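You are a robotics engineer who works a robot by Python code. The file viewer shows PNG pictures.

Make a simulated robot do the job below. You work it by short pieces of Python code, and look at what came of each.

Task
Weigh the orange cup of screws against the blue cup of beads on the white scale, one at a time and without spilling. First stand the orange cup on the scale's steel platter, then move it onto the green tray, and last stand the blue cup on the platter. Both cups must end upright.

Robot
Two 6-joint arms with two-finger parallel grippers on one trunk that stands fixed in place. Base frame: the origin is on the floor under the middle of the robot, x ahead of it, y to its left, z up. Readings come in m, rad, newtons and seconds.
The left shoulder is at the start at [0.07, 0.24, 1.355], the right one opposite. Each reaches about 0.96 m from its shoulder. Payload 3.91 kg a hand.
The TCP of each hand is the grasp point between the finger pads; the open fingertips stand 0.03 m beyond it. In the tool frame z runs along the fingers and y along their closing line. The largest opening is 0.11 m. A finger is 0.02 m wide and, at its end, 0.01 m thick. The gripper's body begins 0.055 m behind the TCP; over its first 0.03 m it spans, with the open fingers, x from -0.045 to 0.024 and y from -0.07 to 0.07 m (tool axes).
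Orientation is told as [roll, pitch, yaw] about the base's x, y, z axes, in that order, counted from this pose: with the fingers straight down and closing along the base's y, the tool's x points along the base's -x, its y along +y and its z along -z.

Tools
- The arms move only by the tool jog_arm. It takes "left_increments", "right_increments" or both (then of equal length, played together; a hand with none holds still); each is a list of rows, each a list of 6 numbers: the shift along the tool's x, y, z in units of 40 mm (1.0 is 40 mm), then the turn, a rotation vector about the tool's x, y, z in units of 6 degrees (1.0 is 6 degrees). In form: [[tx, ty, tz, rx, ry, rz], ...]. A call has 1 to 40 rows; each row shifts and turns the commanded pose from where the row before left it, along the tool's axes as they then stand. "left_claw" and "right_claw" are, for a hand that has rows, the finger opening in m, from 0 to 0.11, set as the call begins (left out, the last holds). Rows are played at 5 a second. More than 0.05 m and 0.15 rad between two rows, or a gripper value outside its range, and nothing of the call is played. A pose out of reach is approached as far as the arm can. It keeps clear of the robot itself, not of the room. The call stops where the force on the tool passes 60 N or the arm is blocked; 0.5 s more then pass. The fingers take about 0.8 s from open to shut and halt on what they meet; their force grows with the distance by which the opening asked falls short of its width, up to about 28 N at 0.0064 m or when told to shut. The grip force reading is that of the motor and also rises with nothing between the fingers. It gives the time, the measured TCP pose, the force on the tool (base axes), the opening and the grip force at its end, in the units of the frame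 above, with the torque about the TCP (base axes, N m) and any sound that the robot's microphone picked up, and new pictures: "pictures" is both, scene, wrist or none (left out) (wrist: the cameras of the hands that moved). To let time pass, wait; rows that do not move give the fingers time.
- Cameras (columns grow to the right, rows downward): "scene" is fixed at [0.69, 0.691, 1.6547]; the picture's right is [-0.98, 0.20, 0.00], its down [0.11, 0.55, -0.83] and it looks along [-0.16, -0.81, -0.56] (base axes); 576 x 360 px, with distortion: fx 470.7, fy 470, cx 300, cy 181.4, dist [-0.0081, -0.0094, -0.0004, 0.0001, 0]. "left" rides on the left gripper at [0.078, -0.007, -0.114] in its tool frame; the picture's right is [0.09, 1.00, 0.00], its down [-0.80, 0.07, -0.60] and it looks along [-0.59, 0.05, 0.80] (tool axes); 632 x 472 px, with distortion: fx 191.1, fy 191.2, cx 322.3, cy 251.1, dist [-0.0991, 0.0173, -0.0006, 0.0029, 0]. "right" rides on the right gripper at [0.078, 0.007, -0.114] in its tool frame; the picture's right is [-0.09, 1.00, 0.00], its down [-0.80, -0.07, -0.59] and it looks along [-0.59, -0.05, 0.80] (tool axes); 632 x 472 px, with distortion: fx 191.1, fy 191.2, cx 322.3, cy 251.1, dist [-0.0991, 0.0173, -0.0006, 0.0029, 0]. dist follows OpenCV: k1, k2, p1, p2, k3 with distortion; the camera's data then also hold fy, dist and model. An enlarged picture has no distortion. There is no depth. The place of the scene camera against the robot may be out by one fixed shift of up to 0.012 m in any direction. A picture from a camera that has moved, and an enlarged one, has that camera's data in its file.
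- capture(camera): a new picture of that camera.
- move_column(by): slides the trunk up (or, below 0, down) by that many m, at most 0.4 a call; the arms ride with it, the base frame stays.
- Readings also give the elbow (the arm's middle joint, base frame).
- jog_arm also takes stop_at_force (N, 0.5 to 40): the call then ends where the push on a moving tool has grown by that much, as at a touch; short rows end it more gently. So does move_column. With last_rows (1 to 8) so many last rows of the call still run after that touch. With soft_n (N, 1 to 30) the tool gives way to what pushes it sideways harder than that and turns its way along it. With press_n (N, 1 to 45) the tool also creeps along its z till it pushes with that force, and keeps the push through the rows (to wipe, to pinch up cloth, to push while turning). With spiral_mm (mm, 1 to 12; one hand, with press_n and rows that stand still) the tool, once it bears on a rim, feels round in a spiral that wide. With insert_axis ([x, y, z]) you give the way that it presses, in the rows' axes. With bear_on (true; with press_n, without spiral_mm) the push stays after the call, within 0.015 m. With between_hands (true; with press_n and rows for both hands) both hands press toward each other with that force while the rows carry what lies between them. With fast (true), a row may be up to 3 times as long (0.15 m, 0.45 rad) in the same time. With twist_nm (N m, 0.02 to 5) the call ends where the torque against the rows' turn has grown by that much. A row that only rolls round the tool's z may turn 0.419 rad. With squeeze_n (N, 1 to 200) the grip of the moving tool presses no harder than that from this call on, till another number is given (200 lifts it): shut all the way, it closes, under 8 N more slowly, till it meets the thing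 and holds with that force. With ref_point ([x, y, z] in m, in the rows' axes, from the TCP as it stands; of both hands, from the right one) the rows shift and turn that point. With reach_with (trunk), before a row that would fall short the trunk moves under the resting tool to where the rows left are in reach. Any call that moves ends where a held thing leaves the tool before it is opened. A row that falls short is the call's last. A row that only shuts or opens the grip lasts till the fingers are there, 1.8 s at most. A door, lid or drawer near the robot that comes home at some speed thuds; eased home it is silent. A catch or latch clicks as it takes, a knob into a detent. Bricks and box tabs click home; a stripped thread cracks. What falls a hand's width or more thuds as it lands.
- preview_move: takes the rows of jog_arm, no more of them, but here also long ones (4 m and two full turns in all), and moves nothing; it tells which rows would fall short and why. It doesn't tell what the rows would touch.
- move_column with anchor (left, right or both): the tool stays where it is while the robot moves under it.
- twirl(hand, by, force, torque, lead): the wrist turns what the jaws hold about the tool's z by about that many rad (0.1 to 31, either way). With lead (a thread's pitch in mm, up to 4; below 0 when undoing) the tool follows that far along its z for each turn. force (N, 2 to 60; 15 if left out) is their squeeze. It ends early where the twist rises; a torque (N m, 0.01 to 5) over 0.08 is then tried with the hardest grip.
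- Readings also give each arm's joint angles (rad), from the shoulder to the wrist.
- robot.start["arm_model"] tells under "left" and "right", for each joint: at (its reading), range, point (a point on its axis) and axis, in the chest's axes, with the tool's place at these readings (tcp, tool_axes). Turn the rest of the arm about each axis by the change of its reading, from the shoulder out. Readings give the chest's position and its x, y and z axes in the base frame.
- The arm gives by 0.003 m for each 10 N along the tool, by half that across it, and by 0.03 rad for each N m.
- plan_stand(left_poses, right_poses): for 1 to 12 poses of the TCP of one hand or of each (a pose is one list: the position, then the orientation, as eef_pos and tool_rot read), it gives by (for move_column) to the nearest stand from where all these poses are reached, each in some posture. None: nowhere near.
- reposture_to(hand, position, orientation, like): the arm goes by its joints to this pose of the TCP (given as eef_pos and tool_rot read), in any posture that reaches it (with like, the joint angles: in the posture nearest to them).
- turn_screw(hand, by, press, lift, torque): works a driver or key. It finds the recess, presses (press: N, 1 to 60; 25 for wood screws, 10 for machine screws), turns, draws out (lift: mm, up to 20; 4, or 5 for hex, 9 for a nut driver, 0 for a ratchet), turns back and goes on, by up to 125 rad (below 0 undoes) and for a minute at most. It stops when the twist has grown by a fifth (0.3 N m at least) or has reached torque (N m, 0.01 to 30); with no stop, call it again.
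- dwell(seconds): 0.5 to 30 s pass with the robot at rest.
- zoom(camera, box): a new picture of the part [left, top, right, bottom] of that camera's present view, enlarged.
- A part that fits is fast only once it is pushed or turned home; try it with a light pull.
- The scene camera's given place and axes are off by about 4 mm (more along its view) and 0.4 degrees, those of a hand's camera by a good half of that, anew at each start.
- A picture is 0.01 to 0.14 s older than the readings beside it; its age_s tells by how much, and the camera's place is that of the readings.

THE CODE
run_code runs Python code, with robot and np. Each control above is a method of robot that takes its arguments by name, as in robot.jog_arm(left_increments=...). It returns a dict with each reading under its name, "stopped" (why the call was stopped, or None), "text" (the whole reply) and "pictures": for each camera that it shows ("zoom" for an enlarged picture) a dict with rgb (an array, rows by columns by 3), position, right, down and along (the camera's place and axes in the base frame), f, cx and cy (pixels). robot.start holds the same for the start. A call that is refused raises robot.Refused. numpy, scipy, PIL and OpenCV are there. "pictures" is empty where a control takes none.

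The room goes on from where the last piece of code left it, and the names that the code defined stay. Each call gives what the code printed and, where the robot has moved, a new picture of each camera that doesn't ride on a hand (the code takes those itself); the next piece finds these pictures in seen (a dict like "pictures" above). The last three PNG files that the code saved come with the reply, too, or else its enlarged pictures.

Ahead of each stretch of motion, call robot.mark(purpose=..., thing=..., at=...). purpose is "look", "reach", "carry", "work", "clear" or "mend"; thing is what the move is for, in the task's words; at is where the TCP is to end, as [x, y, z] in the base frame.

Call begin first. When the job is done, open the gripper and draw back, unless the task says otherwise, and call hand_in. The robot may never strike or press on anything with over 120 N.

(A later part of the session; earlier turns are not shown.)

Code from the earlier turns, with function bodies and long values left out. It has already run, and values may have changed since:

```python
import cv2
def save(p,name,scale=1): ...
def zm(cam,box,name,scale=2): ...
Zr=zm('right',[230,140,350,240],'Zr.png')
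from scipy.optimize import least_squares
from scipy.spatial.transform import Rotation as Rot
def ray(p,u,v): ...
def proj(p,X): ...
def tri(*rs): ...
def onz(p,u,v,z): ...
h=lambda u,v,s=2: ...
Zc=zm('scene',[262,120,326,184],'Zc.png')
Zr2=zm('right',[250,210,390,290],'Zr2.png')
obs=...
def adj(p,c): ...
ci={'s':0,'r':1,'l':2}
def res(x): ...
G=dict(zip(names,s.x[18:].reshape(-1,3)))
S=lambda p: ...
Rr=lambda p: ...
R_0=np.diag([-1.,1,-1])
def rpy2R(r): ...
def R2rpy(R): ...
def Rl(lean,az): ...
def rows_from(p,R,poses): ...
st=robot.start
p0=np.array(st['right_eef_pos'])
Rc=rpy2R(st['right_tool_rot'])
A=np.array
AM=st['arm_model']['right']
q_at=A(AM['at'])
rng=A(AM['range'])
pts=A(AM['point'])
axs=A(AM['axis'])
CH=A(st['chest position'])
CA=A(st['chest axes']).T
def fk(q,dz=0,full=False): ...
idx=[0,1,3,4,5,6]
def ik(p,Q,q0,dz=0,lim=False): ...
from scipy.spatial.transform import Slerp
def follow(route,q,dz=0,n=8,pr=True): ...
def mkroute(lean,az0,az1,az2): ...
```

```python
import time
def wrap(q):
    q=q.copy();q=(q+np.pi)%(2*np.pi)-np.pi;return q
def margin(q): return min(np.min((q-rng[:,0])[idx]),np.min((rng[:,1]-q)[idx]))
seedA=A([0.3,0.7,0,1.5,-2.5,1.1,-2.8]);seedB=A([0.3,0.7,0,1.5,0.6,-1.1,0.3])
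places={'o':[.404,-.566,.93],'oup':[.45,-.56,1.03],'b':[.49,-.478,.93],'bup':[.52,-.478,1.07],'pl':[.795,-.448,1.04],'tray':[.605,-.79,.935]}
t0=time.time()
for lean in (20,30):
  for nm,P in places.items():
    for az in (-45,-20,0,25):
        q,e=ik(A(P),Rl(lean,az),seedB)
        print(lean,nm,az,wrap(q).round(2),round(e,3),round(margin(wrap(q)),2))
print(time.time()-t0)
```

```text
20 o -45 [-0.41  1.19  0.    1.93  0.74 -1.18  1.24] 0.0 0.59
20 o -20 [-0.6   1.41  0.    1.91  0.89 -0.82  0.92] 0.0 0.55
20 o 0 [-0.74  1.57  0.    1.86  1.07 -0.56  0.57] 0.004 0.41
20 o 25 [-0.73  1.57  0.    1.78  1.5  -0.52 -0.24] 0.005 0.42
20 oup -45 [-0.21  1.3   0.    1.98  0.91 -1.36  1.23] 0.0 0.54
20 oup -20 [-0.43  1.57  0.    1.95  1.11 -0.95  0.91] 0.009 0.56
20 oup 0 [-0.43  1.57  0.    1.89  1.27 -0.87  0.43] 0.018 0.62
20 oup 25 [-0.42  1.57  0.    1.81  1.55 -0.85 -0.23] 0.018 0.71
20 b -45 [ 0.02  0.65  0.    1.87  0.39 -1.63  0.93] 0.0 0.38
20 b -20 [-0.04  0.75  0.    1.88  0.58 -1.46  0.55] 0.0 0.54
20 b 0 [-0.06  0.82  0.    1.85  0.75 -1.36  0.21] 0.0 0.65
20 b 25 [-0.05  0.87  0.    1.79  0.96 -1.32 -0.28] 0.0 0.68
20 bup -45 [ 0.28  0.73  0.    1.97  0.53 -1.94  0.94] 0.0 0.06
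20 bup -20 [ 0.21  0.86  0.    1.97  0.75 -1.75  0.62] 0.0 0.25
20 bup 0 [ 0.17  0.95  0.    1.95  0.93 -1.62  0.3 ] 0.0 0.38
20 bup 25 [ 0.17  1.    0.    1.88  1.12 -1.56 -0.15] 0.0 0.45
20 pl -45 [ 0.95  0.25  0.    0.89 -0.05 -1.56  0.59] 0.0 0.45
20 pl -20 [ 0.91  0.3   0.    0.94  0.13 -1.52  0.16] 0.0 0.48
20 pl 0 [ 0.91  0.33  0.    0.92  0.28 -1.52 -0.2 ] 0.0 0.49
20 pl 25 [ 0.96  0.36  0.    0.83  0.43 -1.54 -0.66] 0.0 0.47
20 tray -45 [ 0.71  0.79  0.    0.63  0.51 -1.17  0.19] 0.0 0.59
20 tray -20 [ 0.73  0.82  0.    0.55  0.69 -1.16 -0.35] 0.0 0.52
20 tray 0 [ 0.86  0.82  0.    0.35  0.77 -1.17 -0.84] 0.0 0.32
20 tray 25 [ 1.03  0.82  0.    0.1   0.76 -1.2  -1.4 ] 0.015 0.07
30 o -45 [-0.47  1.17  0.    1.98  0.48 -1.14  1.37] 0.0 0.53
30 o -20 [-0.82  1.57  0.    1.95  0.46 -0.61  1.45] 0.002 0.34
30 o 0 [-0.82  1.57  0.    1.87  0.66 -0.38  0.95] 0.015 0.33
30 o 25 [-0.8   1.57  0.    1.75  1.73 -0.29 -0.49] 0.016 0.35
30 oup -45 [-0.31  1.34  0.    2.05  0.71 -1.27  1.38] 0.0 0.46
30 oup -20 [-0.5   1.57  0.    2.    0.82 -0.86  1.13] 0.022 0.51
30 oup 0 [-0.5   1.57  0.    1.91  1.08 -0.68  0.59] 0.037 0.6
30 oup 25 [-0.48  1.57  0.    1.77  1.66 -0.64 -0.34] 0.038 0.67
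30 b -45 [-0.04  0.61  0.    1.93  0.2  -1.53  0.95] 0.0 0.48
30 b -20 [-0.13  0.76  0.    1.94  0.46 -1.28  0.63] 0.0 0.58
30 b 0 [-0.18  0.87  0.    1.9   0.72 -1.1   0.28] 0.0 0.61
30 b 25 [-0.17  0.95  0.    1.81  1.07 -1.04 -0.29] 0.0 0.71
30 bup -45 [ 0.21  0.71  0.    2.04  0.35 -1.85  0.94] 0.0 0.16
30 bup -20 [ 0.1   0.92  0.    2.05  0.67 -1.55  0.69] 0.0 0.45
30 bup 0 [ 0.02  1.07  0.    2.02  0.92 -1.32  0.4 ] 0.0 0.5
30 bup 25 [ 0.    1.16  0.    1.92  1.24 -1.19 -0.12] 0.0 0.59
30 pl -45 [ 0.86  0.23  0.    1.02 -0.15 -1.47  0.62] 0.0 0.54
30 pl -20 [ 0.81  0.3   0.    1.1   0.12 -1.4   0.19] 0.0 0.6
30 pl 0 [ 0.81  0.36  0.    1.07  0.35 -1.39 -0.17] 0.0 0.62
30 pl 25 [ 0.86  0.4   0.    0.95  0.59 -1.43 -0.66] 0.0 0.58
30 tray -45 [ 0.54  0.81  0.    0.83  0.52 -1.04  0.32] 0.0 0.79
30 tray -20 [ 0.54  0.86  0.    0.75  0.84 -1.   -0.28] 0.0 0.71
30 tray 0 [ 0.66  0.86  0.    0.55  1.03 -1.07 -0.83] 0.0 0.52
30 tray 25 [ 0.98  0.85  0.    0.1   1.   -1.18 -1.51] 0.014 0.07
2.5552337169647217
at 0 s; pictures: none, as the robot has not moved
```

```python
FL=np.diag([-1.,-1,1])
def Rf(lean,az): return Rl(lean,az)@FL
sB=A([0.0,0.9,0,1.8,0.6,-1.2,-2.2]);sA=A([0.0,0.9,0,1.8,-2.5,1.2,0.9])
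for dz in (0,0.07):
 for lean in (25,30):
  for az in (-45,-60,-75):
    s=''
    for P in ([.404,-.566,.93],A([.404,-.566,.93])-0.1*Rf(lean,az)[:,2],[.41,-.568,1.0],[.44,-.56,1.05],[.5,-.54,1.08]):
        q,e=ik(A(P),Rf(lean,az),sB,dz); s+=f' | j2 {q[1]:.2f} j5 {q[4]:.2f} j6 {q[5]:.2f} j7 {q[6]:.2f}'+(' X' if e>1e-4 else '')
    print(dz,lean,az,s)
P=A([.404,-.566,.93])-0.12*Rf(28,-60)[:,2]
for nm,sd in(('B',sB),('A',sA)):
    q,e=ik(P,Rf(28,-60),sd);print(nm,q,e)
    for s in np.linspace(0,1,9):
        a,B,J=fk(q_at+(q-q_at)*s,full=True);print('  ',a.round(3),B[:,2].round(2),B[:,0].round(2),J[5].round(2))
```

```text
0 25 -45  | j2 1.19 j5 0.62 j6 -1.15 j7 -1.83 | j2 1.57 j5 0.73 j6 -1.17 j7 -1.44 X | j2 1.57 j5 0.79 j6 -1.03 j7 -1.56 X | j2 1.57 j5 0.91 j6 -1.15 j7 -1.66 X | j2 1.02 j5 0.70 j6 -1.69 j7 -2.08
0 25 -60  | j2 1.06 j5 0.55 j6 -1.37 j7 -1.69 | j2 1.57 j5 0.79 j6 -1.26 j7 -1.23 X | j2 1.39 j5 0.77 j6 -1.30 j7 -1.48 | j2 1.28 j5 0.80 j6 -1.52 j7 -1.63 | j2 0.91 j5 0.56 j6 -1.88 j7 -1.93
0 25 -75  | j2 0.96 j5 0.49 j6 -1.56 j7 -1.54 | j2 1.15 j5 0.68 j6 -1.72 j7 -1.35 | j2 1.17 j5 0.68 j6 -1.60 j7 -1.42 | j2 1.10 j5 0.68 j6 -1.78 j7 -1.52 | j2 0.81 j5 0.43 j6 -2.03 j7 -1.78
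0 30 -45  | j2 1.16 j5 0.48 j6 -1.14 j7 -1.77 | j2 1.57 j5 0.56 j6 -1.19 j7 -1.32 X | j2 1.57 j5 0.64 j6 -1.04 j7 -1.45 X | j2 1.57 j5 0.78 j6 -1.15 j7 -1.57 X | j2 1.03 j5 0.62 j6 -1.64 j7 -2.05
0 30 -60  | j2 1.02 j5 0.42 j6 -1.38 j7 -1.67 | j2 1.47 j5 0.63 j6 -1.37 j7 -1.24 | j2 1.33 j5 0.63 j6 -1.35 j7 -1.47 | j2 1.25 j5 0.68 j6 -1.54 j7 -1.61 | j2 0.89 j5 0.45 j6 -1.86 j7 -1.94
0 30 -75  | j2 0.91 j5 0.35 j6 -1.59 j7 -1.55 | j2 1.02 j5 0.49 j6 -1.82 j7 -1.42 | j2 1.11 j5 0.54 j6 -1.65 j7 -1.44 | j2 1.05 j5 0.55 j6 -1.82 j7 -1.55 | j2 0.77 j5 0.30 j6 -2.02 j7 -1.82
0.07 25 -45  | j2 0.92 j5 0.47 j6 -1.15 j7 -2.03 | j2 1.43 j5 0.60 j6 -1.06 j7 -1.50 | j2 1.16 j5 0.62 j6 -1.17 j7 -1.87 | j2 1.18 j5 0.69 j6 -1.30 j7 -1.90 | j2 0.91 j5 0.57 j6 -1.59 j7 -2.14
0.07 25 -60  | j2 0.85 j5 0.39 j6 -1.32 j7 -1.83 | j2 1.10 j5 0.54 j6 -1.44 j7 -1.57 | j2 1.04 j5 0.54 j6 -1.38 j7 -1.72 | j2 1.04 j5 0.59 j6 -1.52 j7 -1.76 | j2 0.82 j5 0.44 j6 -1.75 j7 -1.96
0.07 25 -75  | j2 0.79 j5 0.33 j6 -1.47 j7 -1.65 | j2 0.92 j5 0.46 j6 -1.68 j7 -1.50 | j2 0.95 j5 0.48 j6 -1.57 j7 -1.56 | j2 0.94 j5 0.51 j6 -1.71 j7 -1.61 | j2 0.74 j5 0.33 j6 -1.89 j7 -1.80
0.07 30 -45  | j2 0.90 j5 0.35 j6 -1.11 j7 -1.98 | j2 1.33 j5 0.43 j6 -1.13 j7 -1.50 | j2 1.14 j5 0.49 j6 -1.15 j7 -1.81 | j2 1.17 j5 0.58 j6 -1.27 j7 -1.85 | j2 0.90 j5 0.48 j6 -1.54 j7 -2.11
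0.07 30 -60  | j2 0.81 j5 0.26 j6 -1.30 j7 -1.81 | j2 1.01 j5 0.38 j6 -1.48 j7 -1.59 | j2 1.01 j5 0.42 j6 -1.39 j7 -1.69 | j2 1.01 j5 0.47 j6 -1.52 j7 -1.74 | j2 0.79 j5 0.34 j6 -1.72 j7 -1.96
0.07 30 -75  | j2 0.74 j5 0.20 j6 -1.47 j7 -1.64 | j2 0.83 j5 0.28 j6 -1.73 j7 -1.54 | j2 0.90 j5 0.35 j6 -1.59 j7 -1.57 | j2 0.89 j5 0.38 j6 -1.73 j7 -1.62 | j2 0.70 j5 0.21 j6 -1.88 j7 -1.82
B [-0.5245  1.5714  0.      2.261   0.7296 -1.3416 -1.1759] 0.007136612366317063
   [ 0.357 -0.408  1.289] [ 0.02 -0.02 -1.  ] [-1.    0.   -0.02] [ 0.35 -0.4   1.48]
   [ 0.38  -0.333  1.273] [ 0.08  0.41 -0.91] [-0.97  0.25  0.03] [ 0.36 -0.41  1.45]
   [ 0.414 -0.282  1.282] [ 0.22  0.7  -0.68] [-0.83  0.5   0.25] [ 0.37 -0.42  1.41]
   [ 0.46  -0.27   1.294] [ 0.44  0.79 -0.43] [-0.54  0.62  0.57] [ 0.38 -0.42  1.38]
   [ 0.508 -0.298  1.286] [ 0.7   0.66 -0.28] [-0.15  0.52  0.84] [ 0.38 -0.42  1.34]
   [ 0.538 -0.355  1.245] [ 0.87  0.38 -0.31] [0.24 0.23 0.94] [ 0.37 -0.43  1.3 ]
   [ 0.53  -0.422  1.175] [ 0.87  0.04 -0.49] [ 0.49 -0.16  0.86] [ 0.36 -0.43  1.27]
   [ 0.475 -0.479  1.096] [ 0.64 -0.24 -0.73] [ 0.55 -0.52  0.66] [ 0.35 -0.43  1.23]
   [ 0.38  -0.514  1.033] [ 0.23 -0.42 -0.88] [ 0.44 -0.76  0.47] [ 0.34 -0.43  1.2 ]
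A [-0.5245  1.5712  0.      2.2612 -2.4121  1.3418  1.9657] 0.0071129876509547114
   [ 0.357 -0.408  1.289] [ 0.02 -0.02 -1.  ] [-1.    0.   -0.02] [ 0.35 -0.4   1.48]
   [ 0.372 -0.425  1.256] [ 0.04 -0.08 -1.  ] [-0.86  0.5  -0.07] [ 0.36 -0.41  1.45]
   [ 0.384 -0.44   1.223] [ 0.06 -0.13 -0.99] [-0.49  0.86 -0.14] [ 0.37 -0.42  1.41]
   [ 0.392 -0.455  1.19 ] [ 0.09 -0.19 -0.98] [ 0.01  0.98 -0.19] [ 0.38 -0.42  1.38]
   [ 0.398 -0.469  1.157] [ 0.11 -0.24 -0.97] [ 0.51  0.85 -0.15] [ 0.38 -0.42  1.34]
   [ 0.399 -0.481  1.124] [ 0.14 -0.28 -0.95] [ 0.87  0.49 -0.02] [ 0.37 -0.43  1.3 ]
   [ 0.396 -0.493  1.092] [ 0.17 -0.33 -0.93] [0.99 0.02 0.17] [ 0.36 -0.43  1.27]
   [ 0.39  -0.504  1.062] [ 0.2  -0.37 -0.91] [ 0.83 -0.43  0.36] [ 0.35 -0.43  1.23]
   [ 0.38  -0.514  1.034] [ 0.23 -0.42 -0.88] [ 0.44 -0.76  0.47] [ 0.34 -0.43  1.2 ]
at 0 s; pictures: none, as the robot has not moved
```

```python
LEAN=22
def chk(lst,q,dz=0):
    for P,az in lst:
        q,e=ik(A(P),Rf(LEAN,az),q,dz);print(P,az,q.round(2),'m %.2f'%margin(q),'X' if e>1e-4 else '',fk(q,dz,True)[2][3].round(2))
    return q
lst=[([.425,-.55,1.05],-68),([.408,-.564,1.0],-68),([.404,-.567,.934],-68),([.41,-.566,1.0],-68),([.44,-.56,1.05],-64),([.5,-.54,1.08],-55),([.6,-.51,1.09],-45),([.8,-.449,1.08],-35),([.8,-.449,1.044],-35),([.7,-.65,1.08],-40),([.605,-.79,1.0],-45),([.605,-.79,.937],-45),([.6,-.78,1.03],-45),([.5,-.55,1.05],-35),([.485,-.475,1.02],-30),([.49,-.478,.934],-30),([.49,-.478,1.03],-30),([.52,-.475,1.08],-30),([.6,-.47,1.09],-32),([.77,-.43,1.16],-35)]
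for dz in(0,-0.03): 
    print(dz);chk(lst,sB,dz)
```

```text
0
[0.425, -0.55, 1.05] -68 [-0.16  1.27  0.    2.06  0.85 -1.6  -1.49] m 0.41  [ 0.07 -0.63  1.23]
[0.408, -0.564, 1.0] -68 [-0.31  1.28  0.    2.02  0.79 -1.45 -1.46] m 0.49  [ 0.05 -0.63  1.24]
[0.404, -0.567, 0.934] -68 [-0.28  1.05  0.    1.93  0.6  -1.46 -1.61] m 0.55  [ 0.03 -0.59  1.15]
[0.41, -0.566, 1.0] -68 [-0.3   1.27  0.    2.01  0.79 -1.45 -1.48] m 0.50  [ 0.05 -0.63  1.24]
[0.44, -0.56, 1.05] -64 [-0.12  1.24  0.    2.02  0.84 -1.59 -1.61] m 0.42  [ 0.07 -0.63  1.22]
[0.5, -0.54, 1.08] -55 [ 0.2   0.95  0.    1.94  0.66 -1.84 -1.99] m 0.17  [ 0.14 -0.57  1.13]
[0.6, -0.51, 1.09] -45 [ 0.5   0.62  0.    1.71  0.36 -1.91 -2.4 ] m 0.09  [ 0.25 -0.48  1.07]
[0.8, -0.449, 1.08] -35 [ 0.96  0.27  0.    0.96  0.   -1.59 -2.73] m 0.28  [ 0.4  -0.35  1.15]
[0.8, -0.449, 1.044] -35 [ 0.93  0.27  0.    0.92  0.   -1.52 -2.72] m 0.28  [ 0.4  -0.35  1.13]
[0.7, -0.65, 1.08] -40 [ 0.82  0.64  0.    1.03  0.31 -1.57 -2.8 ] m 0.20  [ 0.32 -0.48  1.15]
[0.605, -0.79, 1.0] -45 [ 0.66  0.85  0.    0.83  0.54 -1.3  -2.88] m 0.12  [ 0.25 -0.55  1.16]
[0.605, -0.79, 0.937] -45 [ 0.67  0.79  0.    0.68  0.52 -1.16 -2.93] m 0.08  [ 0.26 -0.53  1.14]
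[0.6, -0.78, 1.03] -45 [ 0.63  0.88  0.    0.95  0.57 -1.38 -2.83] m 0.17  [ 0.24 -0.55  1.16]
[0.5, -0.55, 1.05] -35 [ 0.05  1.07  0.    1.91  0.81 -1.54 -2.26] m 0.47  [ 0.1  -0.6   1.16]
[0.485, -0.475, 1.02] -30 [ 0.03  0.87  0.    2.04  0.64 -1.65 -2.3 ] m 0.36  [ 0.1  -0.55  1.09]
[0.49, -0.478, 0.934] -30 [-0.03  0.71  0.    1.9   0.48 -1.5  -2.42] m 0.50  [ 0.08 -0.51  1.05]
[0.49, -0.478, 1.03] -30 [ 0.06  0.87  0.    2.04  0.65 -1.67 -2.31] m 0.34  [ 0.1  -0.55  1.09]
[0.52, -0.475, 1.08] -30 [ 0.24  0.81  0.    2.01  0.65 -1.83 -2.37] m 0.18  [ 0.15 -0.54  1.09]
[0.6, -0.47, 1.09] -32 [ 0.48  0.58  0.    1.78  0.4  -1.91 -2.57] m 0.10  [ 0.24 -0.46  1.06]
[0.77, -0.43, 1.16] -35 [ 0.97  0.27  0.    1.19  0.   -1.82 -2.73] m 0.18  [ 0.41 -0.35  1.15]
-0.03
[0.425, -0.55, 1.05] -68 [-0.18  1.41  0.    2.09  0.96 -1.55 -1.42] m 0.42  [ 0.08 -0.64  1.26]
[0.408, -0.564, 1.0] -68 [-0.45  1.57  0.    2.06  0.95 -1.26 -1.29] m 0.46 X [ 0.09 -0.65  1.32]
[0.404, -0.567, 0.934] -68 [-0.3   1.16  0.    1.97  0.69 -1.45 -1.54] m 0.54  [ 0.04 -0.61  1.16]
[0.41, -0.566, 1.0] -68 [-0.41  1.53  0.    2.05  0.94 -1.3  -1.32] m 0.46  [ 0.08 -0.65  1.3 ]
[0.44, -0.56, 1.05] -64 [-0.12  1.35  0.    2.04  0.93 -1.57 -1.56] m 0.44  [ 0.08 -0.64  1.23]
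[0.5, -0.54, 1.08] -55 [ 0.25  0.98  0.    1.95  0.71 -1.89 -1.98] m 0.12  [ 0.14 -0.58  1.11]
[0.6, -0.51, 1.09] -45 [ 0.55  0.63  0.    1.72  0.37 -1.98 -2.41] m 0.03  [ 0.26 -0.48  1.05]
[0.8, -0.449, 1.08] -35 [ 0.99  0.27  0.    0.99  0.   -1.64 -2.74] m 0.27  [ 0.41 -0.35  1.13]
[0.8, -0.449, 1.044] -35 [ 0.95  0.27  0.    0.96  0.   -1.57 -2.73] m 0.28  [ 0.4  -0.35  1.11]
[0.7, -0.65, 1.08] -40 [ 0.86  0.65  0.    1.05  0.31 -1.62 -2.81] m 0.19  [ 0.33 -0.49  1.13]
[0.605, -0.79, 1.0] -45 [ 0.68  0.87  0.    0.88  0.55 -1.36 -2.87] m 0.13  [ 0.25 -0.55  1.13]
[0.605, -0.79, 0.937] -45 [ 0.66  0.82  0.    0.76  0.53 -1.23 -2.9 ] m 0.10  [ 0.26 -0.54  1.12]
[0.6, -0.78, 1.03] -45 [ 0.65  0.9   0.    0.98  0.58 -1.44 -2.83] m 0.18  [ 0.24 -0.56  1.14]
[0.5, -0.55, 1.05] -35 [ 0.08  1.12  0.    1.93  0.87 -1.57 -2.23] m 0.43  [ 0.1  -0.61  1.15]
[0.485, -0.475, 1.02] -30 [ 0.07  0.92  0.    2.07  0.7  -1.7  -2.27] m 0.31  [ 0.11 -0.56  1.08]
[0.49, -0.478, 0.934] -30 [-0.01  0.76  0.    1.95  0.53 -1.56 -2.38] m 0.45  [ 0.09 -0.52  1.03]
[0.49, -0.478, 1.03] -30 [ 0.1   0.92  0.    2.07  0.71 -1.71 -2.28] m 0.29  [ 0.11 -0.56  1.08]
[0.52, -0.475, 1.08] -30 [ 0.3   0.84  0.    2.02  0.69 -1.89 -2.36] m 0.12  [ 0.17 -0.54  1.07]
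[0.6, -0.47, 1.09] -32 [ 0.53  0.59  0.    1.79  0.41 -1.98 -2.57] m 0.03  [ 0.26 -0.47  1.04]
[0.77, -0.43, 1.16] -35 [ 1.02  0.27  0.    1.19 -0.01 -1.87 -2.74] m 0.14  [ 0.41 -0.35  1.14]
at 0 s; pictures: none, as the robot has not moved
```

```python
LEAN=25
Ppre=A([.418,-.555,1.05]);Rpre=Rf(LEAN,-70)
qpre,e=ik(Ppre,Rpre,sB);print(qpre,e,R2rpy(Rpre))
chk([([.408,-.564,1.0],-70),([.404,-.567,.934],-70),([.43,-.56,1.04],-68),([.5,-.54,1.075],-58),([.6,-.51,1.08],-48),([.8,-.449,1.075],-38),([.7,-.65,1.075],-48),([.605,-.79,.937],-58)],qpre)
robot.mark(purpose='reach',thing='orange cup of screws',at=[.404,-.567,.935])
def show(r):
    print({k:r[k] for k in ('stopped','t','right_eef_pos','right_tool_rot','right_ft_force','right_torque','right_gripper_width','right_finger_force','right_joint angles','chest position') if k in r})
    extra=[l for l in r['text'].split('\n') if ':' not in l or not any(l.startswith(k) for k in r)]
    print(extra)
r=robot.reposture_to(hand='right',position=Ppre.tolist(),orientation=R2rpy(Rpre).tolist(),like=qpre.tolist())
show(r)
R1=robot.capture(camera='right')['pictures']['right'];save(R1,'R1.png',2)
```

```text
[-0.2087  1.3102  0.      2.0874  0.8117 -1.5829 -1.4121] 3.485935902485151e-16 [-0.      0.4363  1.9199]
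[0.408, -0.564, 1.0] -70 [-0.28  1.22  0.    2.04  0.7  -1.52 -1.45] m 0.48  [ 0.05 -0.62  1.22]
[0.404, -0.567, 0.934] -70 [-0.27  1.01  0.    1.94  0.52 -1.5  -1.58] m 0.51  [ 0.03 -0.59  1.14]
[0.43, -0.56, 1.04] -68 [-0.15  1.21  0.    2.04  0.75 -1.61 -1.53] m 0.39  [ 0.07 -0.62  1.21]
[0.5, -0.54, 1.075] -58 [ 0.19  0.91  0.    1.95  0.57 -1.84 -1.95] m 0.16  [ 0.14 -0.56  1.11]
[0.6, -0.51, 1.08] -48 [ 0.47  0.6   0.    1.72  0.29 -1.88 -2.36] m 0.13  [ 0.24 -0.47  1.06]
[0.8, -0.449, 1.075] -38 [ 0.93  0.26  0.    1.   -0.04 -1.55 -2.67] m 0.34  [ 0.4  -0.34  1.14]
[0.7, -0.65, 1.075] -48 [ 0.8   0.62  0.    1.06  0.23 -1.54 -2.65] m 0.35  [ 0.32 -0.48  1.14]
[0.605, -0.79, 0.937] -58 [ 0.65  0.77  0.    0.73  0.38 -1.16 -2.63] m 0.37  [ 0.26 -0.52  1.13]
{'stopped': None, 't': 5.6, 'right_eef_pos': [0.4188, -0.5544, 1.0495], 'right_tool_rot': [0.015, 0.441, 1.919], 'right_ft_force': [-0.2, -0.4, 0.7], 'right_torque': [0.02, 0.02, -0.01], 'right_gripper_width': 0.1101, 'right_finger_force': 0.1, 'right_joint angles': [-0.323, 1.477, 0.0, 2.171, 0.869, -1.501, -1.236], 'chest position': [0.0219, -0.0175, 1.3574]}
[]
at 6 s; pictures: scene, R1.png
```

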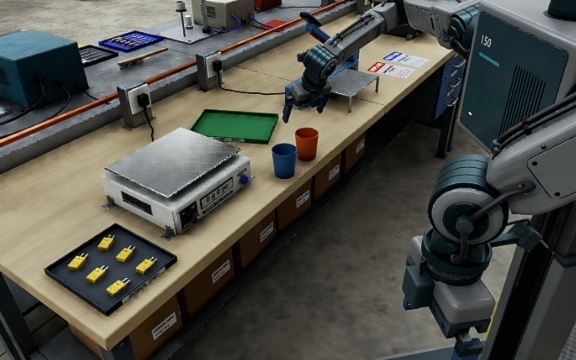

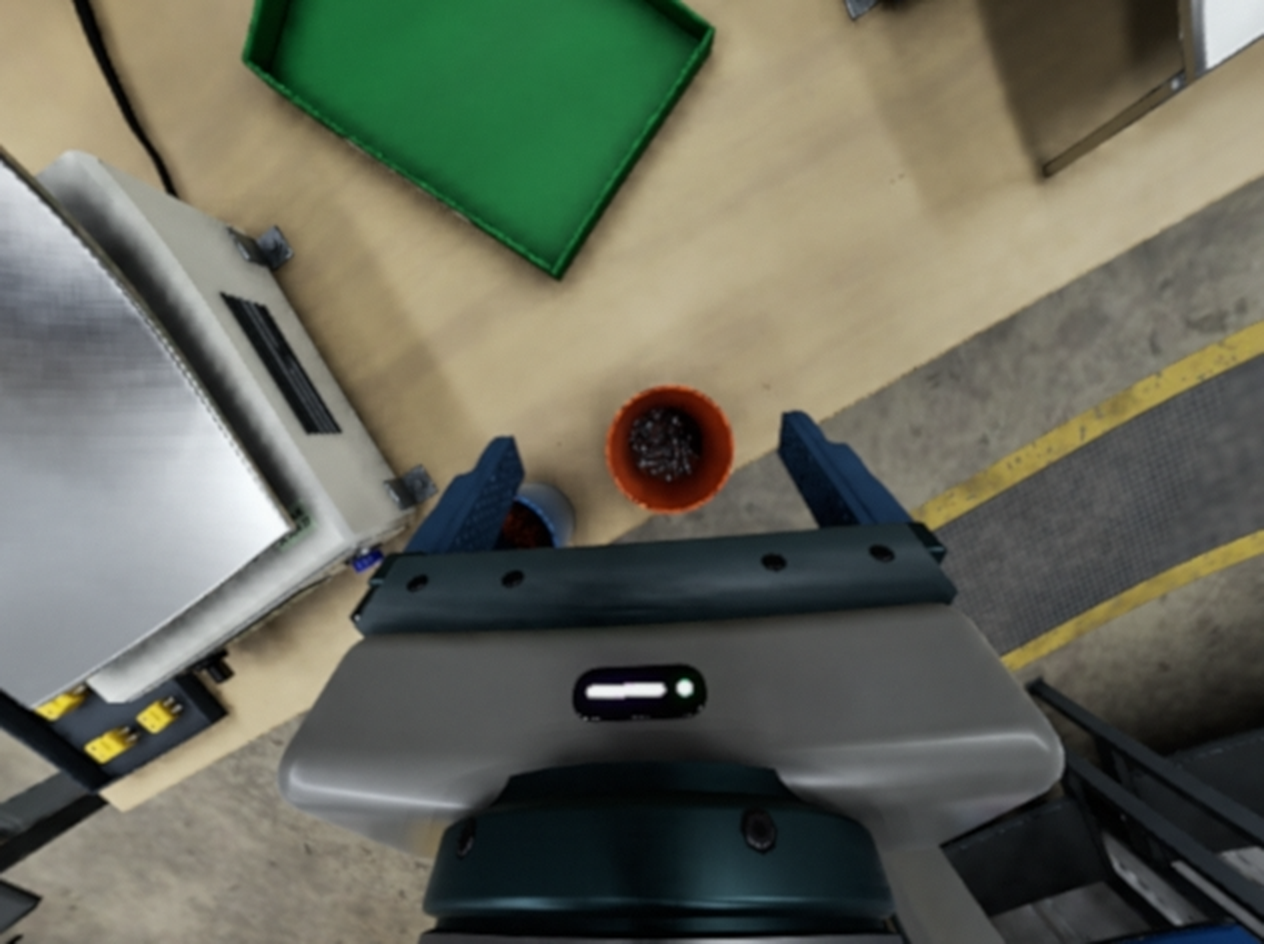

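```python
last=r
def rimfit(p,mask,z,c0):
    m=cv2.morphologyEx(mask.astype(np.uint8),cv2.MORPH_CLOSE,np.ones((5,5),np.uint8))
    cs,_=cv2.findContours(m,cv2.RETR_EXTERNAL,cv2.CHAIN_APPROX_NONE);c=max(cs,key=cv2.contourArea)[:,0]
    X=A([onz(p,u,v,z) for u,v in c[::4]])
    s=least_squares(lambda x:np.linalg.norm(X[:,:2]-x[:2],axis=1)-x[2],[c0[0],c0[1],.037],loss='soft_l1',f_scale=.0005)
    return s.x,np.std(s.fun)
Zo=zm('right',[290,180,380,270],'Zo.png')
hsv=cv2.cvtColor(Zo['rgb'],cv2.COLOR_RGB2HSV)
mk=((hsv[...,0]<12)|(hsv[...,0]>170))&(hsv[...,1]>140)
for z in(.95,.954,.958): print(z,rimfit(Zo,mk,z,[.404,-.566]))
x,_=rimfit(Zo,mk,.954,[.404,-.566]);uo=proj(Zo,[x[0],x[1],.954])[0]
print('tri with scene',tri(ray(Zo,*uo),ray(S(Zc),*h(717.5,145)),ray(Zr,*h(403,378))))
print('tr1',tri(ray(R1,*h(560,279)),ray(Zr,*h(268,687))),G['tr1'])
print('tr2',onz(R1,*h(714,28),.887),G['tr2'],'tr4',onz(R1,*h(244,62),.887),G['tr1']+G['tr3']-G['tr2'])
print('plA',tri(ray(R1,*h(294,527)),ray(Zr2,*h(611,520))),onz(R1,*h(294,527),.979),G['pl_A'])
print('knot',tri(ray(R1,*h(767,385)),ray(Zr,*h(184,68))))
a,B=fk(A(last['right_joint angles']));print(a-A(last['right_eef_pos']),Rot.from_matrix(B@rpy2R(last['right_tool_rot']).T).as_rotvec())
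print(last['text'])
Zh=zm('scene',[260,50,360,180],'Zh.png')
```

```text
Zo.png (472, 632, 3) 985.8 249.3 374.2
0.95 (array([ 0.4068, -0.5652,  0.0394]), np.float64(0.00010226505601200124))
0.954 (array([ 0.407 , -0.5654,  0.0387]), np.float64(0.00010053529343908046))
0.958 (array([ 0.4072, -0.5656,  0.0381]), np.float64(9.880554035144156e-05))
tri with scene (array([ 0.4054, -0.5657,  0.9539]), [np.float64(0.0016142125724335054), np.float64(0.0010551343754459962), np.float64(0.0007638160295678808)])
tr1 (array([ 0.5291, -0.6771,  0.8477]), [np.float64(0.0010057958845150954), np.float64(0.001005795884514776)]) [ 0.5132 -0.659   0.8873]
tr2 [ 0.455  -0.8627  0.887 ] [ 0.4477 -0.8491  0.887 ] tr4 [ 0.794  -0.7639  0.887 ] [ 0.7757 -0.7502  0.888 ]
plA (array([ 0.6192, -0.4635,  0.9817]), [np.float64(0.0023237562558668322), np.float64(0.002323756255866797)]) [ 0.625  -0.4619  0.979 ] [ 0.617  -0.4615  0.979 ]
knot (array([ 0.3409, -0.6334,  0.8651]), [np.float64(0.0005678189631079921), np.float64(0.0005678189631080036)])
[-0.0183  0.0143  0.0122] [-0.0134 -0.0143 -0.0013]
t: 5.6
left_eef_pos: [0.457, 0.3707, 1.2008]
left_tool_rot: [0.008, -0.021, -0.005]
left_ft_force: [0.5, -0.3, -0.2]
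left_torque: [0.01, 0.03, 0.0]
left_gripper_width: 0.1101
left_finger_force: 0.1
left_joint angles: [-0.365, 2.405, 0.0, 2.187, 2.066, -0.775, 0.579]
left_elbow: [0.1977, 0.5196, 1.6306]
right_eef_pos: [0.4188, -0.5544, 1.0495]
right_tool_rot: [0.015, 0.441, 1.919]
right_ft_force: [-0.2, -0.4, 0.7]
right_torque: [0.02, 0.02, -0.01]
right_gripper_width: 0.1101
right_finger_force: 0.1
right_joint angles: [-0.323, 1.477, 0.0, 2.171, 0.869, -1.501, -1.236]
right_elbow: [0.0749, -0.651, 1.3093]
trunk travel left (down, up): [-0.85, 0.09]
chest position: [0.0219, -0.0175, 1.3574]
chest axes: [[0.9999, 0.0002, -0.0157], [0.0, 0.9999, 0.0125], [0.0157, -0.0125, 0.9998]]
Zh.png (358, 576, 3) 1295.7 260.3 362.2
at 6 s; pictures: Zo.png, Zh.png
```

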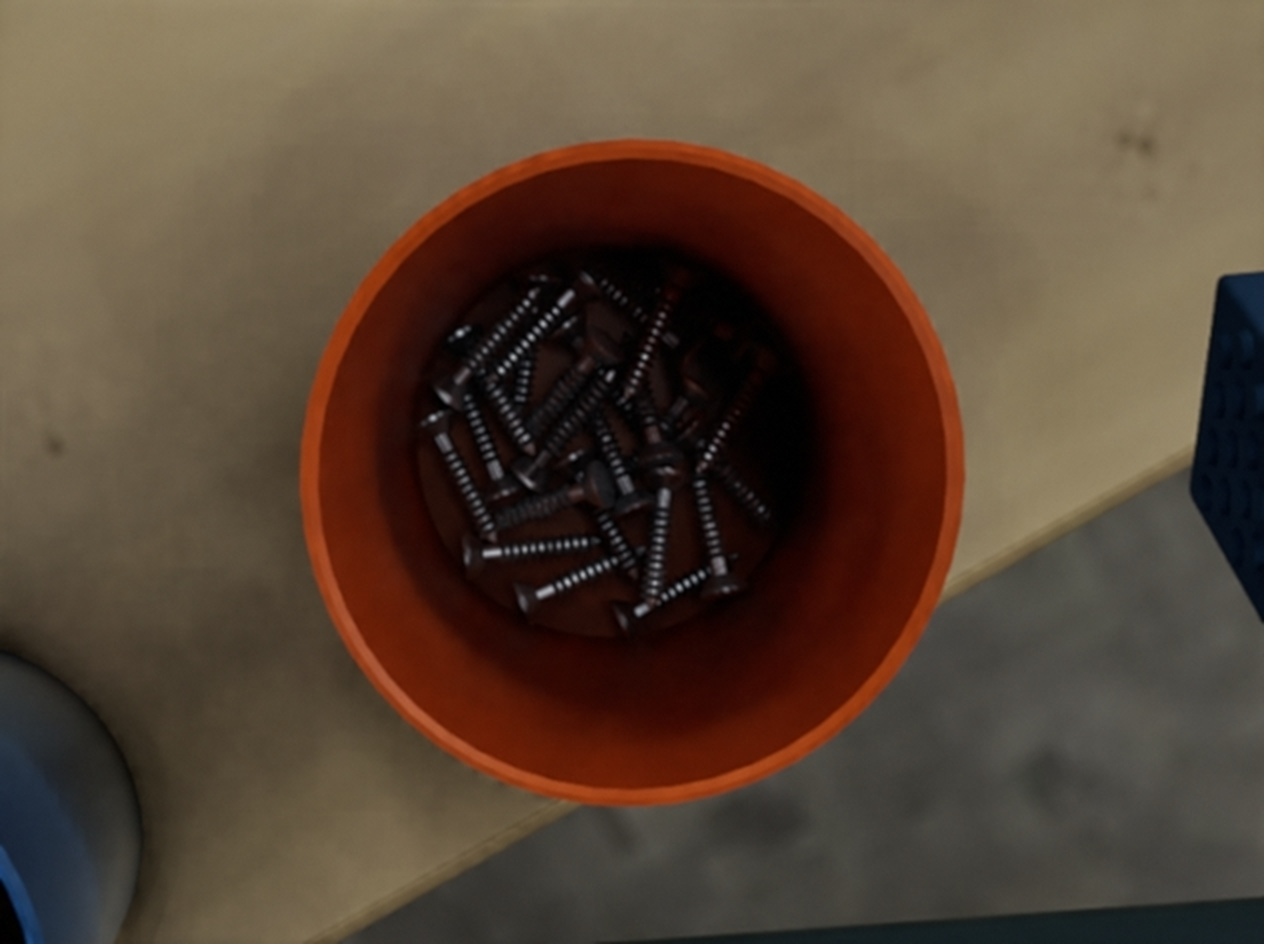

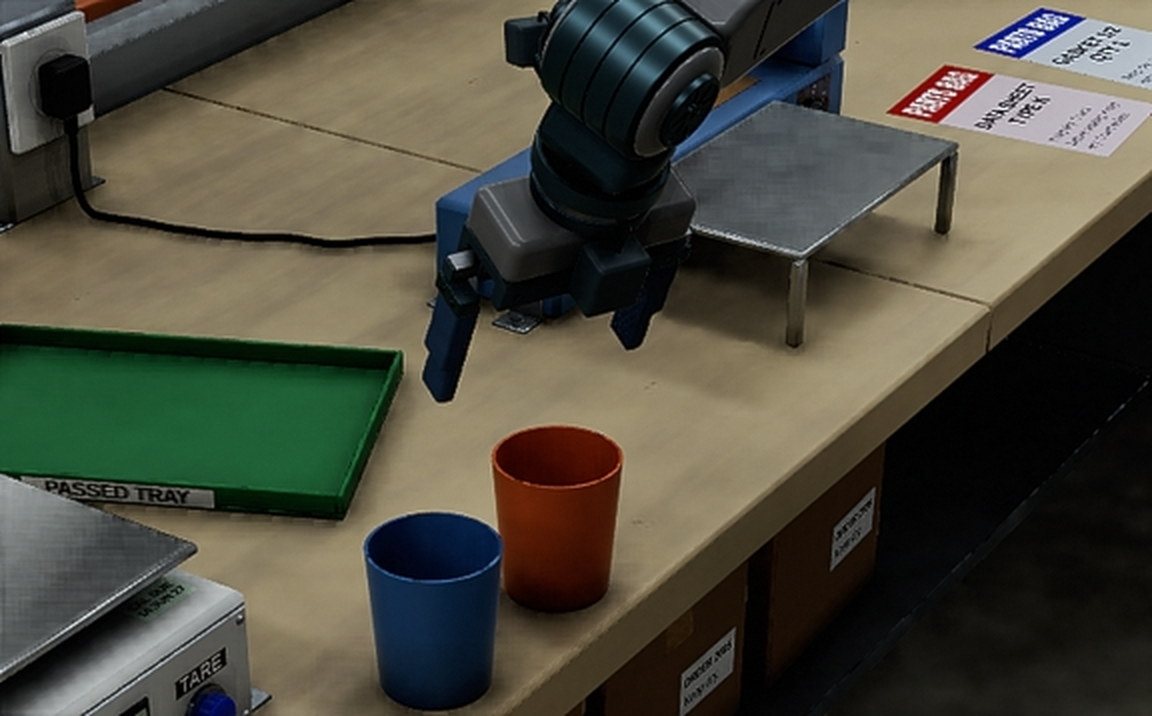

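```python
def edge(p,col,box=None):
    hsv=cv2.cvtColor(p['rgb'],cv2.COLOR_RGB2HSV)
    mk=(((hsv[...,0]<12)|(hsv[...,0]>170))&(hsv[...,1]>150)) if col=='o' else ((hsv[...,0]>95)&(hsv[...,0]<125)&(hsv[...,1]>110))
    return mk
Rt1=rpy2R(last['right_tool_rot']);P1=A(last['right_eef_pos'])
Rt0=rpy2R(st['right_tool_rot'])
for p in(R1,): print('cam in tool',Rt1.T@(p['position']-P1),Rt1.T@p['along'])
tips=A([P1+Rt1@A([0,s*.06,.03]) for s in(1,-1)])
print('tips scene',(proj(Zh,tips)+.5)*2-.5,(proj(S(Zh),tips)+.5)*2-.5)
tips=A([P1+Rt1@A([x,s*.055,.03]) for s in(1,-1) for x in(.007,-.007)])
print('tips wrist',(proj(R1,tips)+.5)*2-.5)
Zg=zm('scene',[275,85,339,149],'Zg.png')
Zq=zm('right',[100,0,370,200],'Zq.png')
Zp=zm('right',[100,200,260,320],'Zp.png')
```

```text
cam in tool [ 0.0777  0.0079 -0.1147] [-0.5913 -0.0512  0.8048]
tips scene [[637.9208 325.4579]
 [450.7394 378.4837]] [[617.8476 324.0852]
 [430.841  376.1311]]
tips wrist [[773.5791 423.8511]
 [770.2713 453.4868]
 [513.5593 445.0514]
 [522.2644 472.6446]]
Zg.png (358, 576, 3) 2628.9 248.9 539.4
Zq.png (472, 632, 3) 375.1 521.3 573.6
Zp.png (472, 632, 3) 616.2 835.5 201.5
at 6 s; pictures: Zg.png, Zq.png, Zp.png
```

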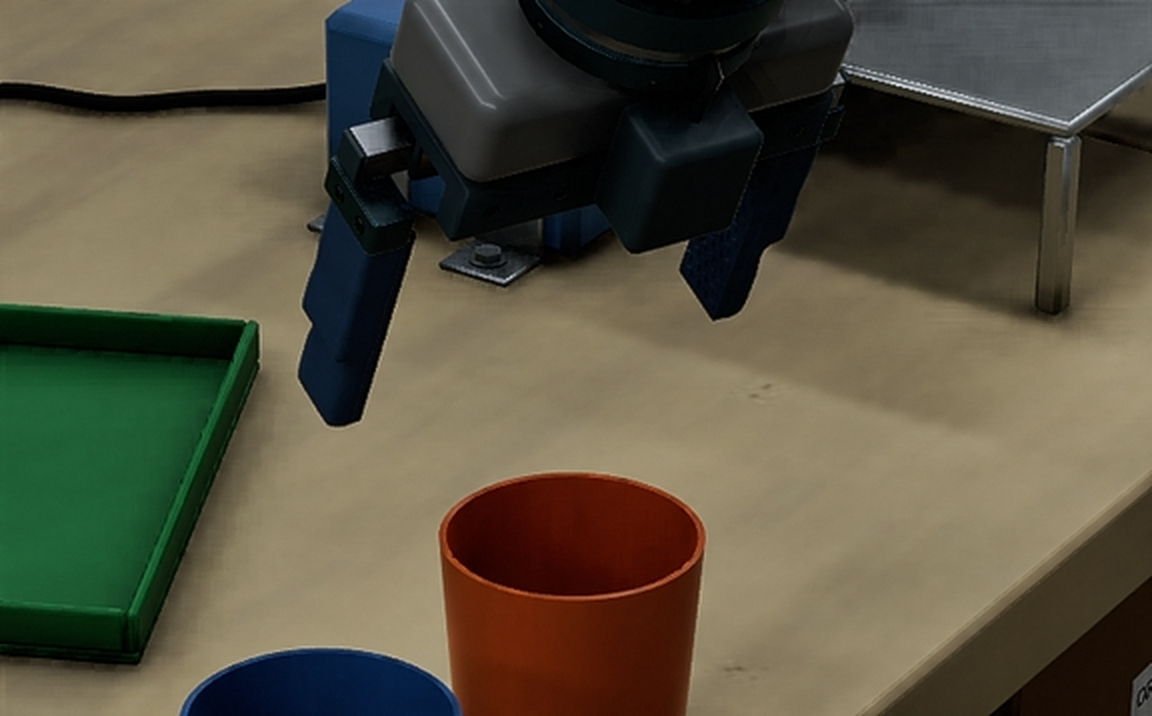

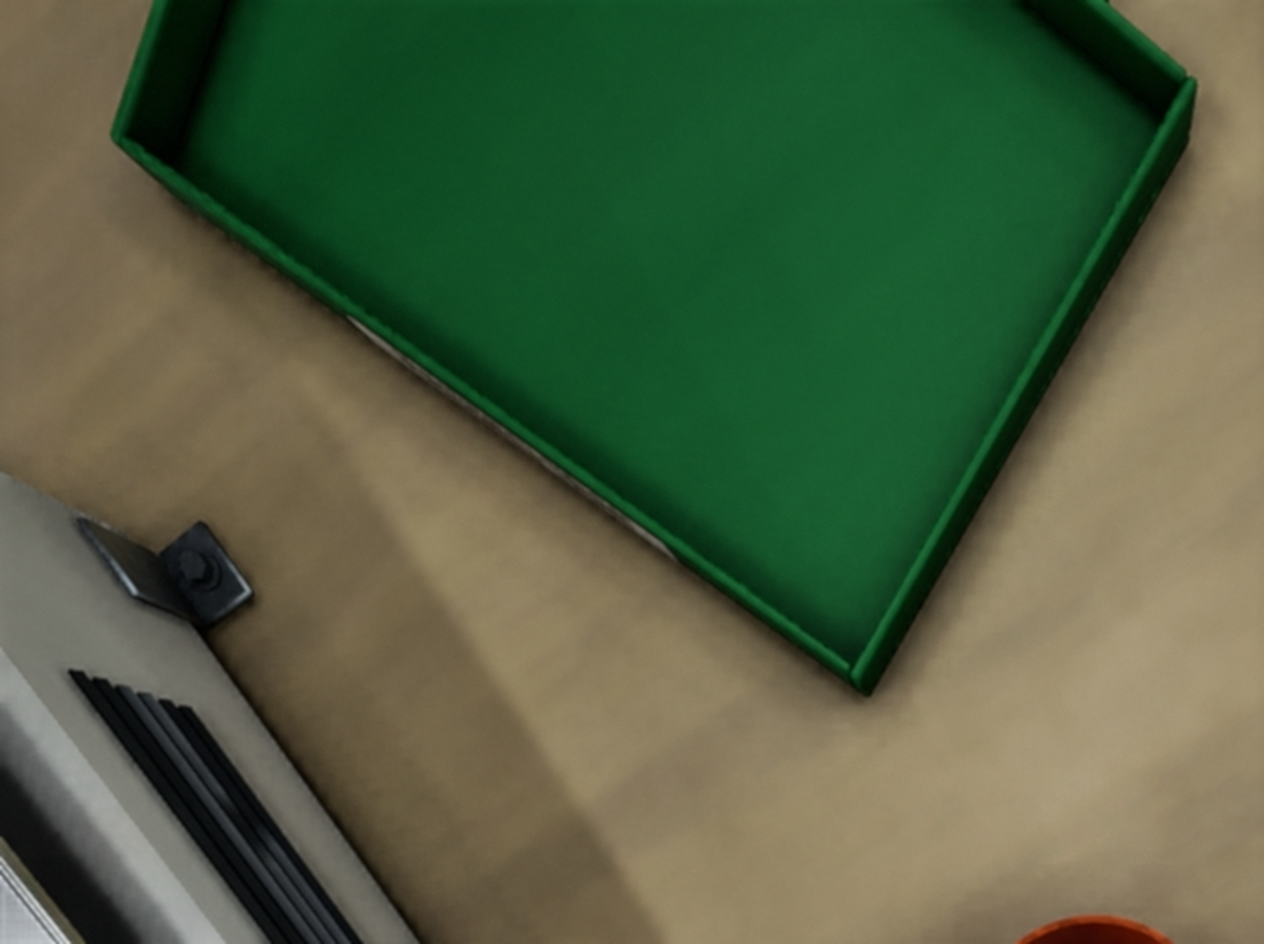

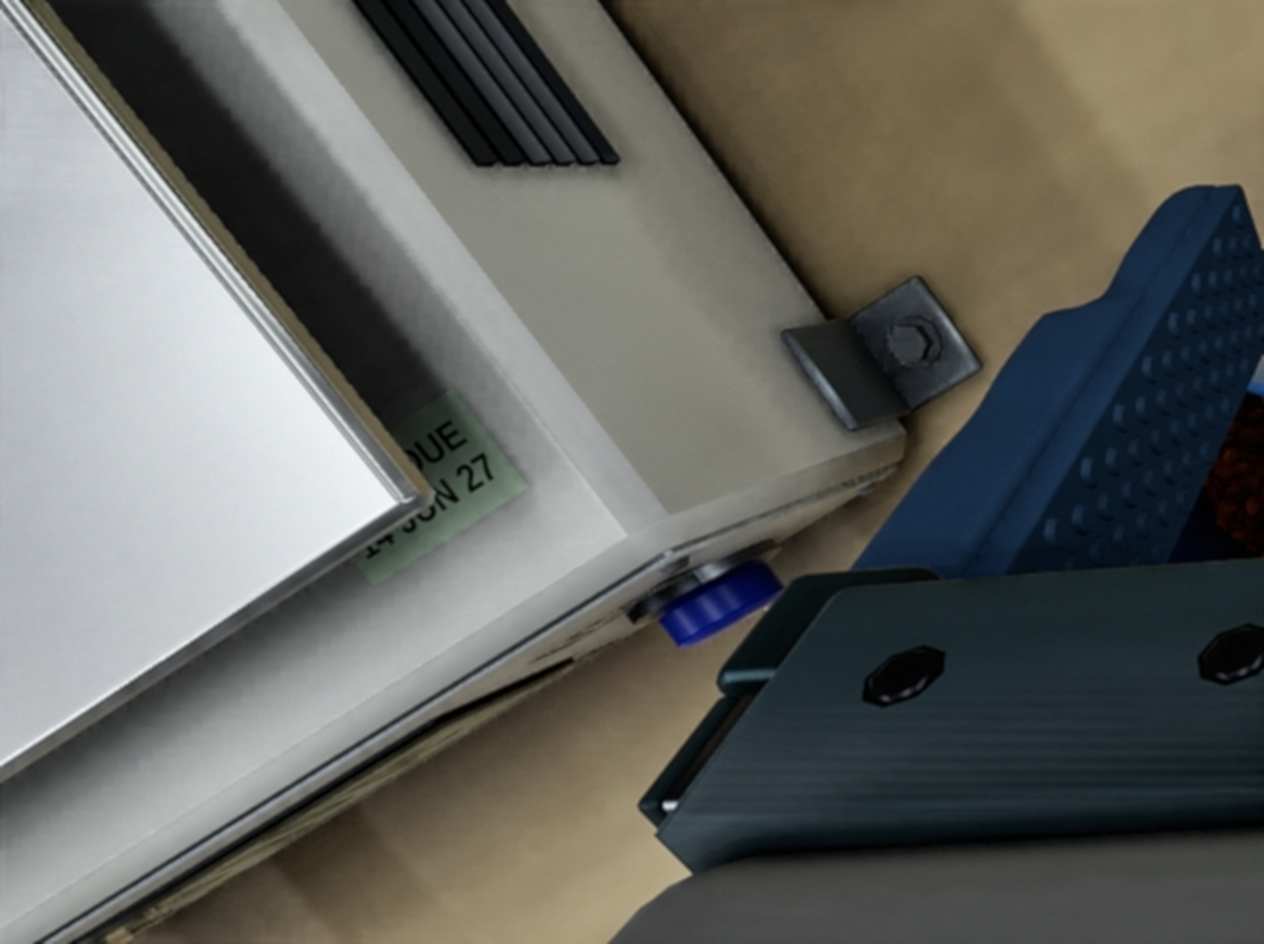

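```python
def adjc(p,c):
    # error in the camera's own axes
    q=dict(p);M=np.c_[p['right'],p['down'],p['along']];N=M@Rot.from_rotvec(c[3:]).as_matrix()
    q['position']=p['position']+M@c[:3];q['right'],q['down'],q['along']=N.T;return q
obs2={k:list(v) for k,v in obs.items() if k not in('orim',)}
obs2['pl_A']+=[('r',Zp,h(418,499))]
obs2['br_A']+=[('r',Zp,h(981,369))]
obs2['tr1']+=[('r',Zq,h(861,688))]
obs2['tr2']+=[('r',Zq,h(1196,76))]
obs2['knot']+=[('r',Zo,h(1140,142))]
obs2['boltA']=[('r',Zr2,h(564,300)),('r',Zp,h(908,345))]
obs2['boltD']=[('r',Zr2,h(221,671)),('r',Zq,h(195,567))]
obs2['spot']=[('r',Zr,h(613,570)),('r',Zo,h(56,445))]
m=cv2.morphologyEx(mk.astype(np.uint8),cv2.MORPH_CLOSE,np.ones((5,5),np.uint8))
cs,_=cv2.findContours(m,cv2.RETR_EXTERNAL,cv2.CHAIN_APPROX_NONE);cZo=max(cs,key=cv2.contourArea)[::40,0]
rimo=[('r',Zo,tuple(c)) for c in cZo]+[('s',Zc,h(*u)) for u in[(584,146),(851,146),(717,80),(717,209)]]+[('r',Zr,h(*u)) for u in[(249,355),(556,400),(432,533),(375,223),(295,468),(513,503)]]
names=list(obs2)
X0=np.array([G[n] if n in G else tri(*[ray(p,*uv) for _,p,uv in obs2[n]])[0] for n in names])
tipobs=[(A([-.009,-.06,.03]),h(343,423)),(A([-.009,.06,.03]),h(728,317)),(A([.009,.055,.03]),h(680,271)),(A([.009,-.063,.03]),h(299,378))]
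def res(x):
    C=x[:18].reshape(3,6);cup=x[18:22];X=x[22:].reshape(-1,3);r=[]
    for n,Xi in zip(names,X):
        for c,p,uv in obs2[n]:
            sig=p['f']*(0.0008 if c=='s' else 0.003)
            r+=list((proj(adjc(p,C[ci[c]]),Xi)[0]-uv)/sig)
    for c,p,uv in rimo:
        r.append((np.linalg.norm(onz(adjc(p,C[ci[c]]),*uv,cup[2])[:2]-cup[:2])-cup[3])/(.0006 if p is not Zo else .001))
    for t,uv in tipobs: r+=list((proj(adjc(Zg,C[0]),P1+Rt1@t)[0]-uv)/5)
    r+=list(C[0,:3]/0.007)+list(C[0,3:]/0.006)
    for i in(1,2): r+=list(C[i,:3]/0.003)+list(C[i,3:]/0.004)
    g=dict(zip(names,X))
    r+=[(g['pl_A'][2]-g['pl_B'][2])/.001,(g['pl_A'][2]-g['pl_C'][2])/.001,(g['tr1'][2]-g['tr2'][2])/.001,(g['tr1'][2]-g['tr3'][2])/.001,(g['knot'][2]-g['spot'][2])/.001,(g['boltA'][2]-g['boltD'][2])/.001,(g['boltA'][2]-g['boltB'][2])/.001,(g['boltA'][2]-g['boltC'][2])/.001,(g['brim'][2]-cup[2])/.001]
    return np.array(r)
s=least_squares(res,np.r_[np.zeros(18),[.405,-.566,.955,.0375],X0.ravel()],loss='soft_l1')
C2=s.x[:18].reshape(3,6);cup=s.x[18:22];G2=dict(zip(names,s.x[22:].reshape(-1,3)))
print(C2,s.cost,'cup',cup)
for n in names: print(n,G2[n])
print((G2['pl_A']+G2['pl_C'])/2,(G2['tr1']+G2['tr3'])/2)
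print(np.sort(np.abs(s.fun))[-10:])
```

```text
[[ 0.0071 -0.0019 -0.0011  0.0027  0.0013 -0.0058]
 [-0.0007 -0.0004  0.002  -0.0076 -0.0001  0.0007]
 [-0.0028  0.0013 -0.0012 -0.0048 -0.0051 -0.0012]] 18.308983827752716 cup [ 0.408  -0.5641  0.9638  0.0369]
pl_A [ 0.618  -0.4631  0.9857]
pl_B [ 0.8133 -0.2683  0.986 ]
pl_C [ 0.9815 -0.4354  0.9857]
br_A [ 0.5829 -0.4771  0.8813]
tare [ 0.6159 -0.4137  0.9132]
scr1 [ 0.5997 -0.4445  0.9516]
scr2 [ 0.5996 -0.4441  0.8935]
scr3 [ 0.7936 -0.2475  0.953 ]
scr4 [ 0.793  -0.2451  0.8964]
boltB [ 0.8293 -0.2481  0.8838]
boltC [ 0.993  -0.4114  0.8836]
tr1 [ 0.5164 -0.6594  0.8961]
tr2 [ 0.4527 -0.849   0.8961]
tr3 [ 0.7131 -0.9399  0.8961]
brim [ 0.4923 -0.4786  0.9634]
knot [ 0.3442 -0.6272  0.8795]
boltA [ 0.5999 -0.4794  0.8838]
boltD [ 0.7627 -0.6414  0.8839]
spot [ 0.4898 -0.5423  0.8795]
[ 0.7998 -0.4493  0.9857] [ 0.6147 -0.7996  0.8961]
[1.0172 1.1877 1.2658 1.387  1.4482 1.514  1.7127 1.8997 2.572  2.6467]
at 6 s; pictures: none, as the robot has not moved
```

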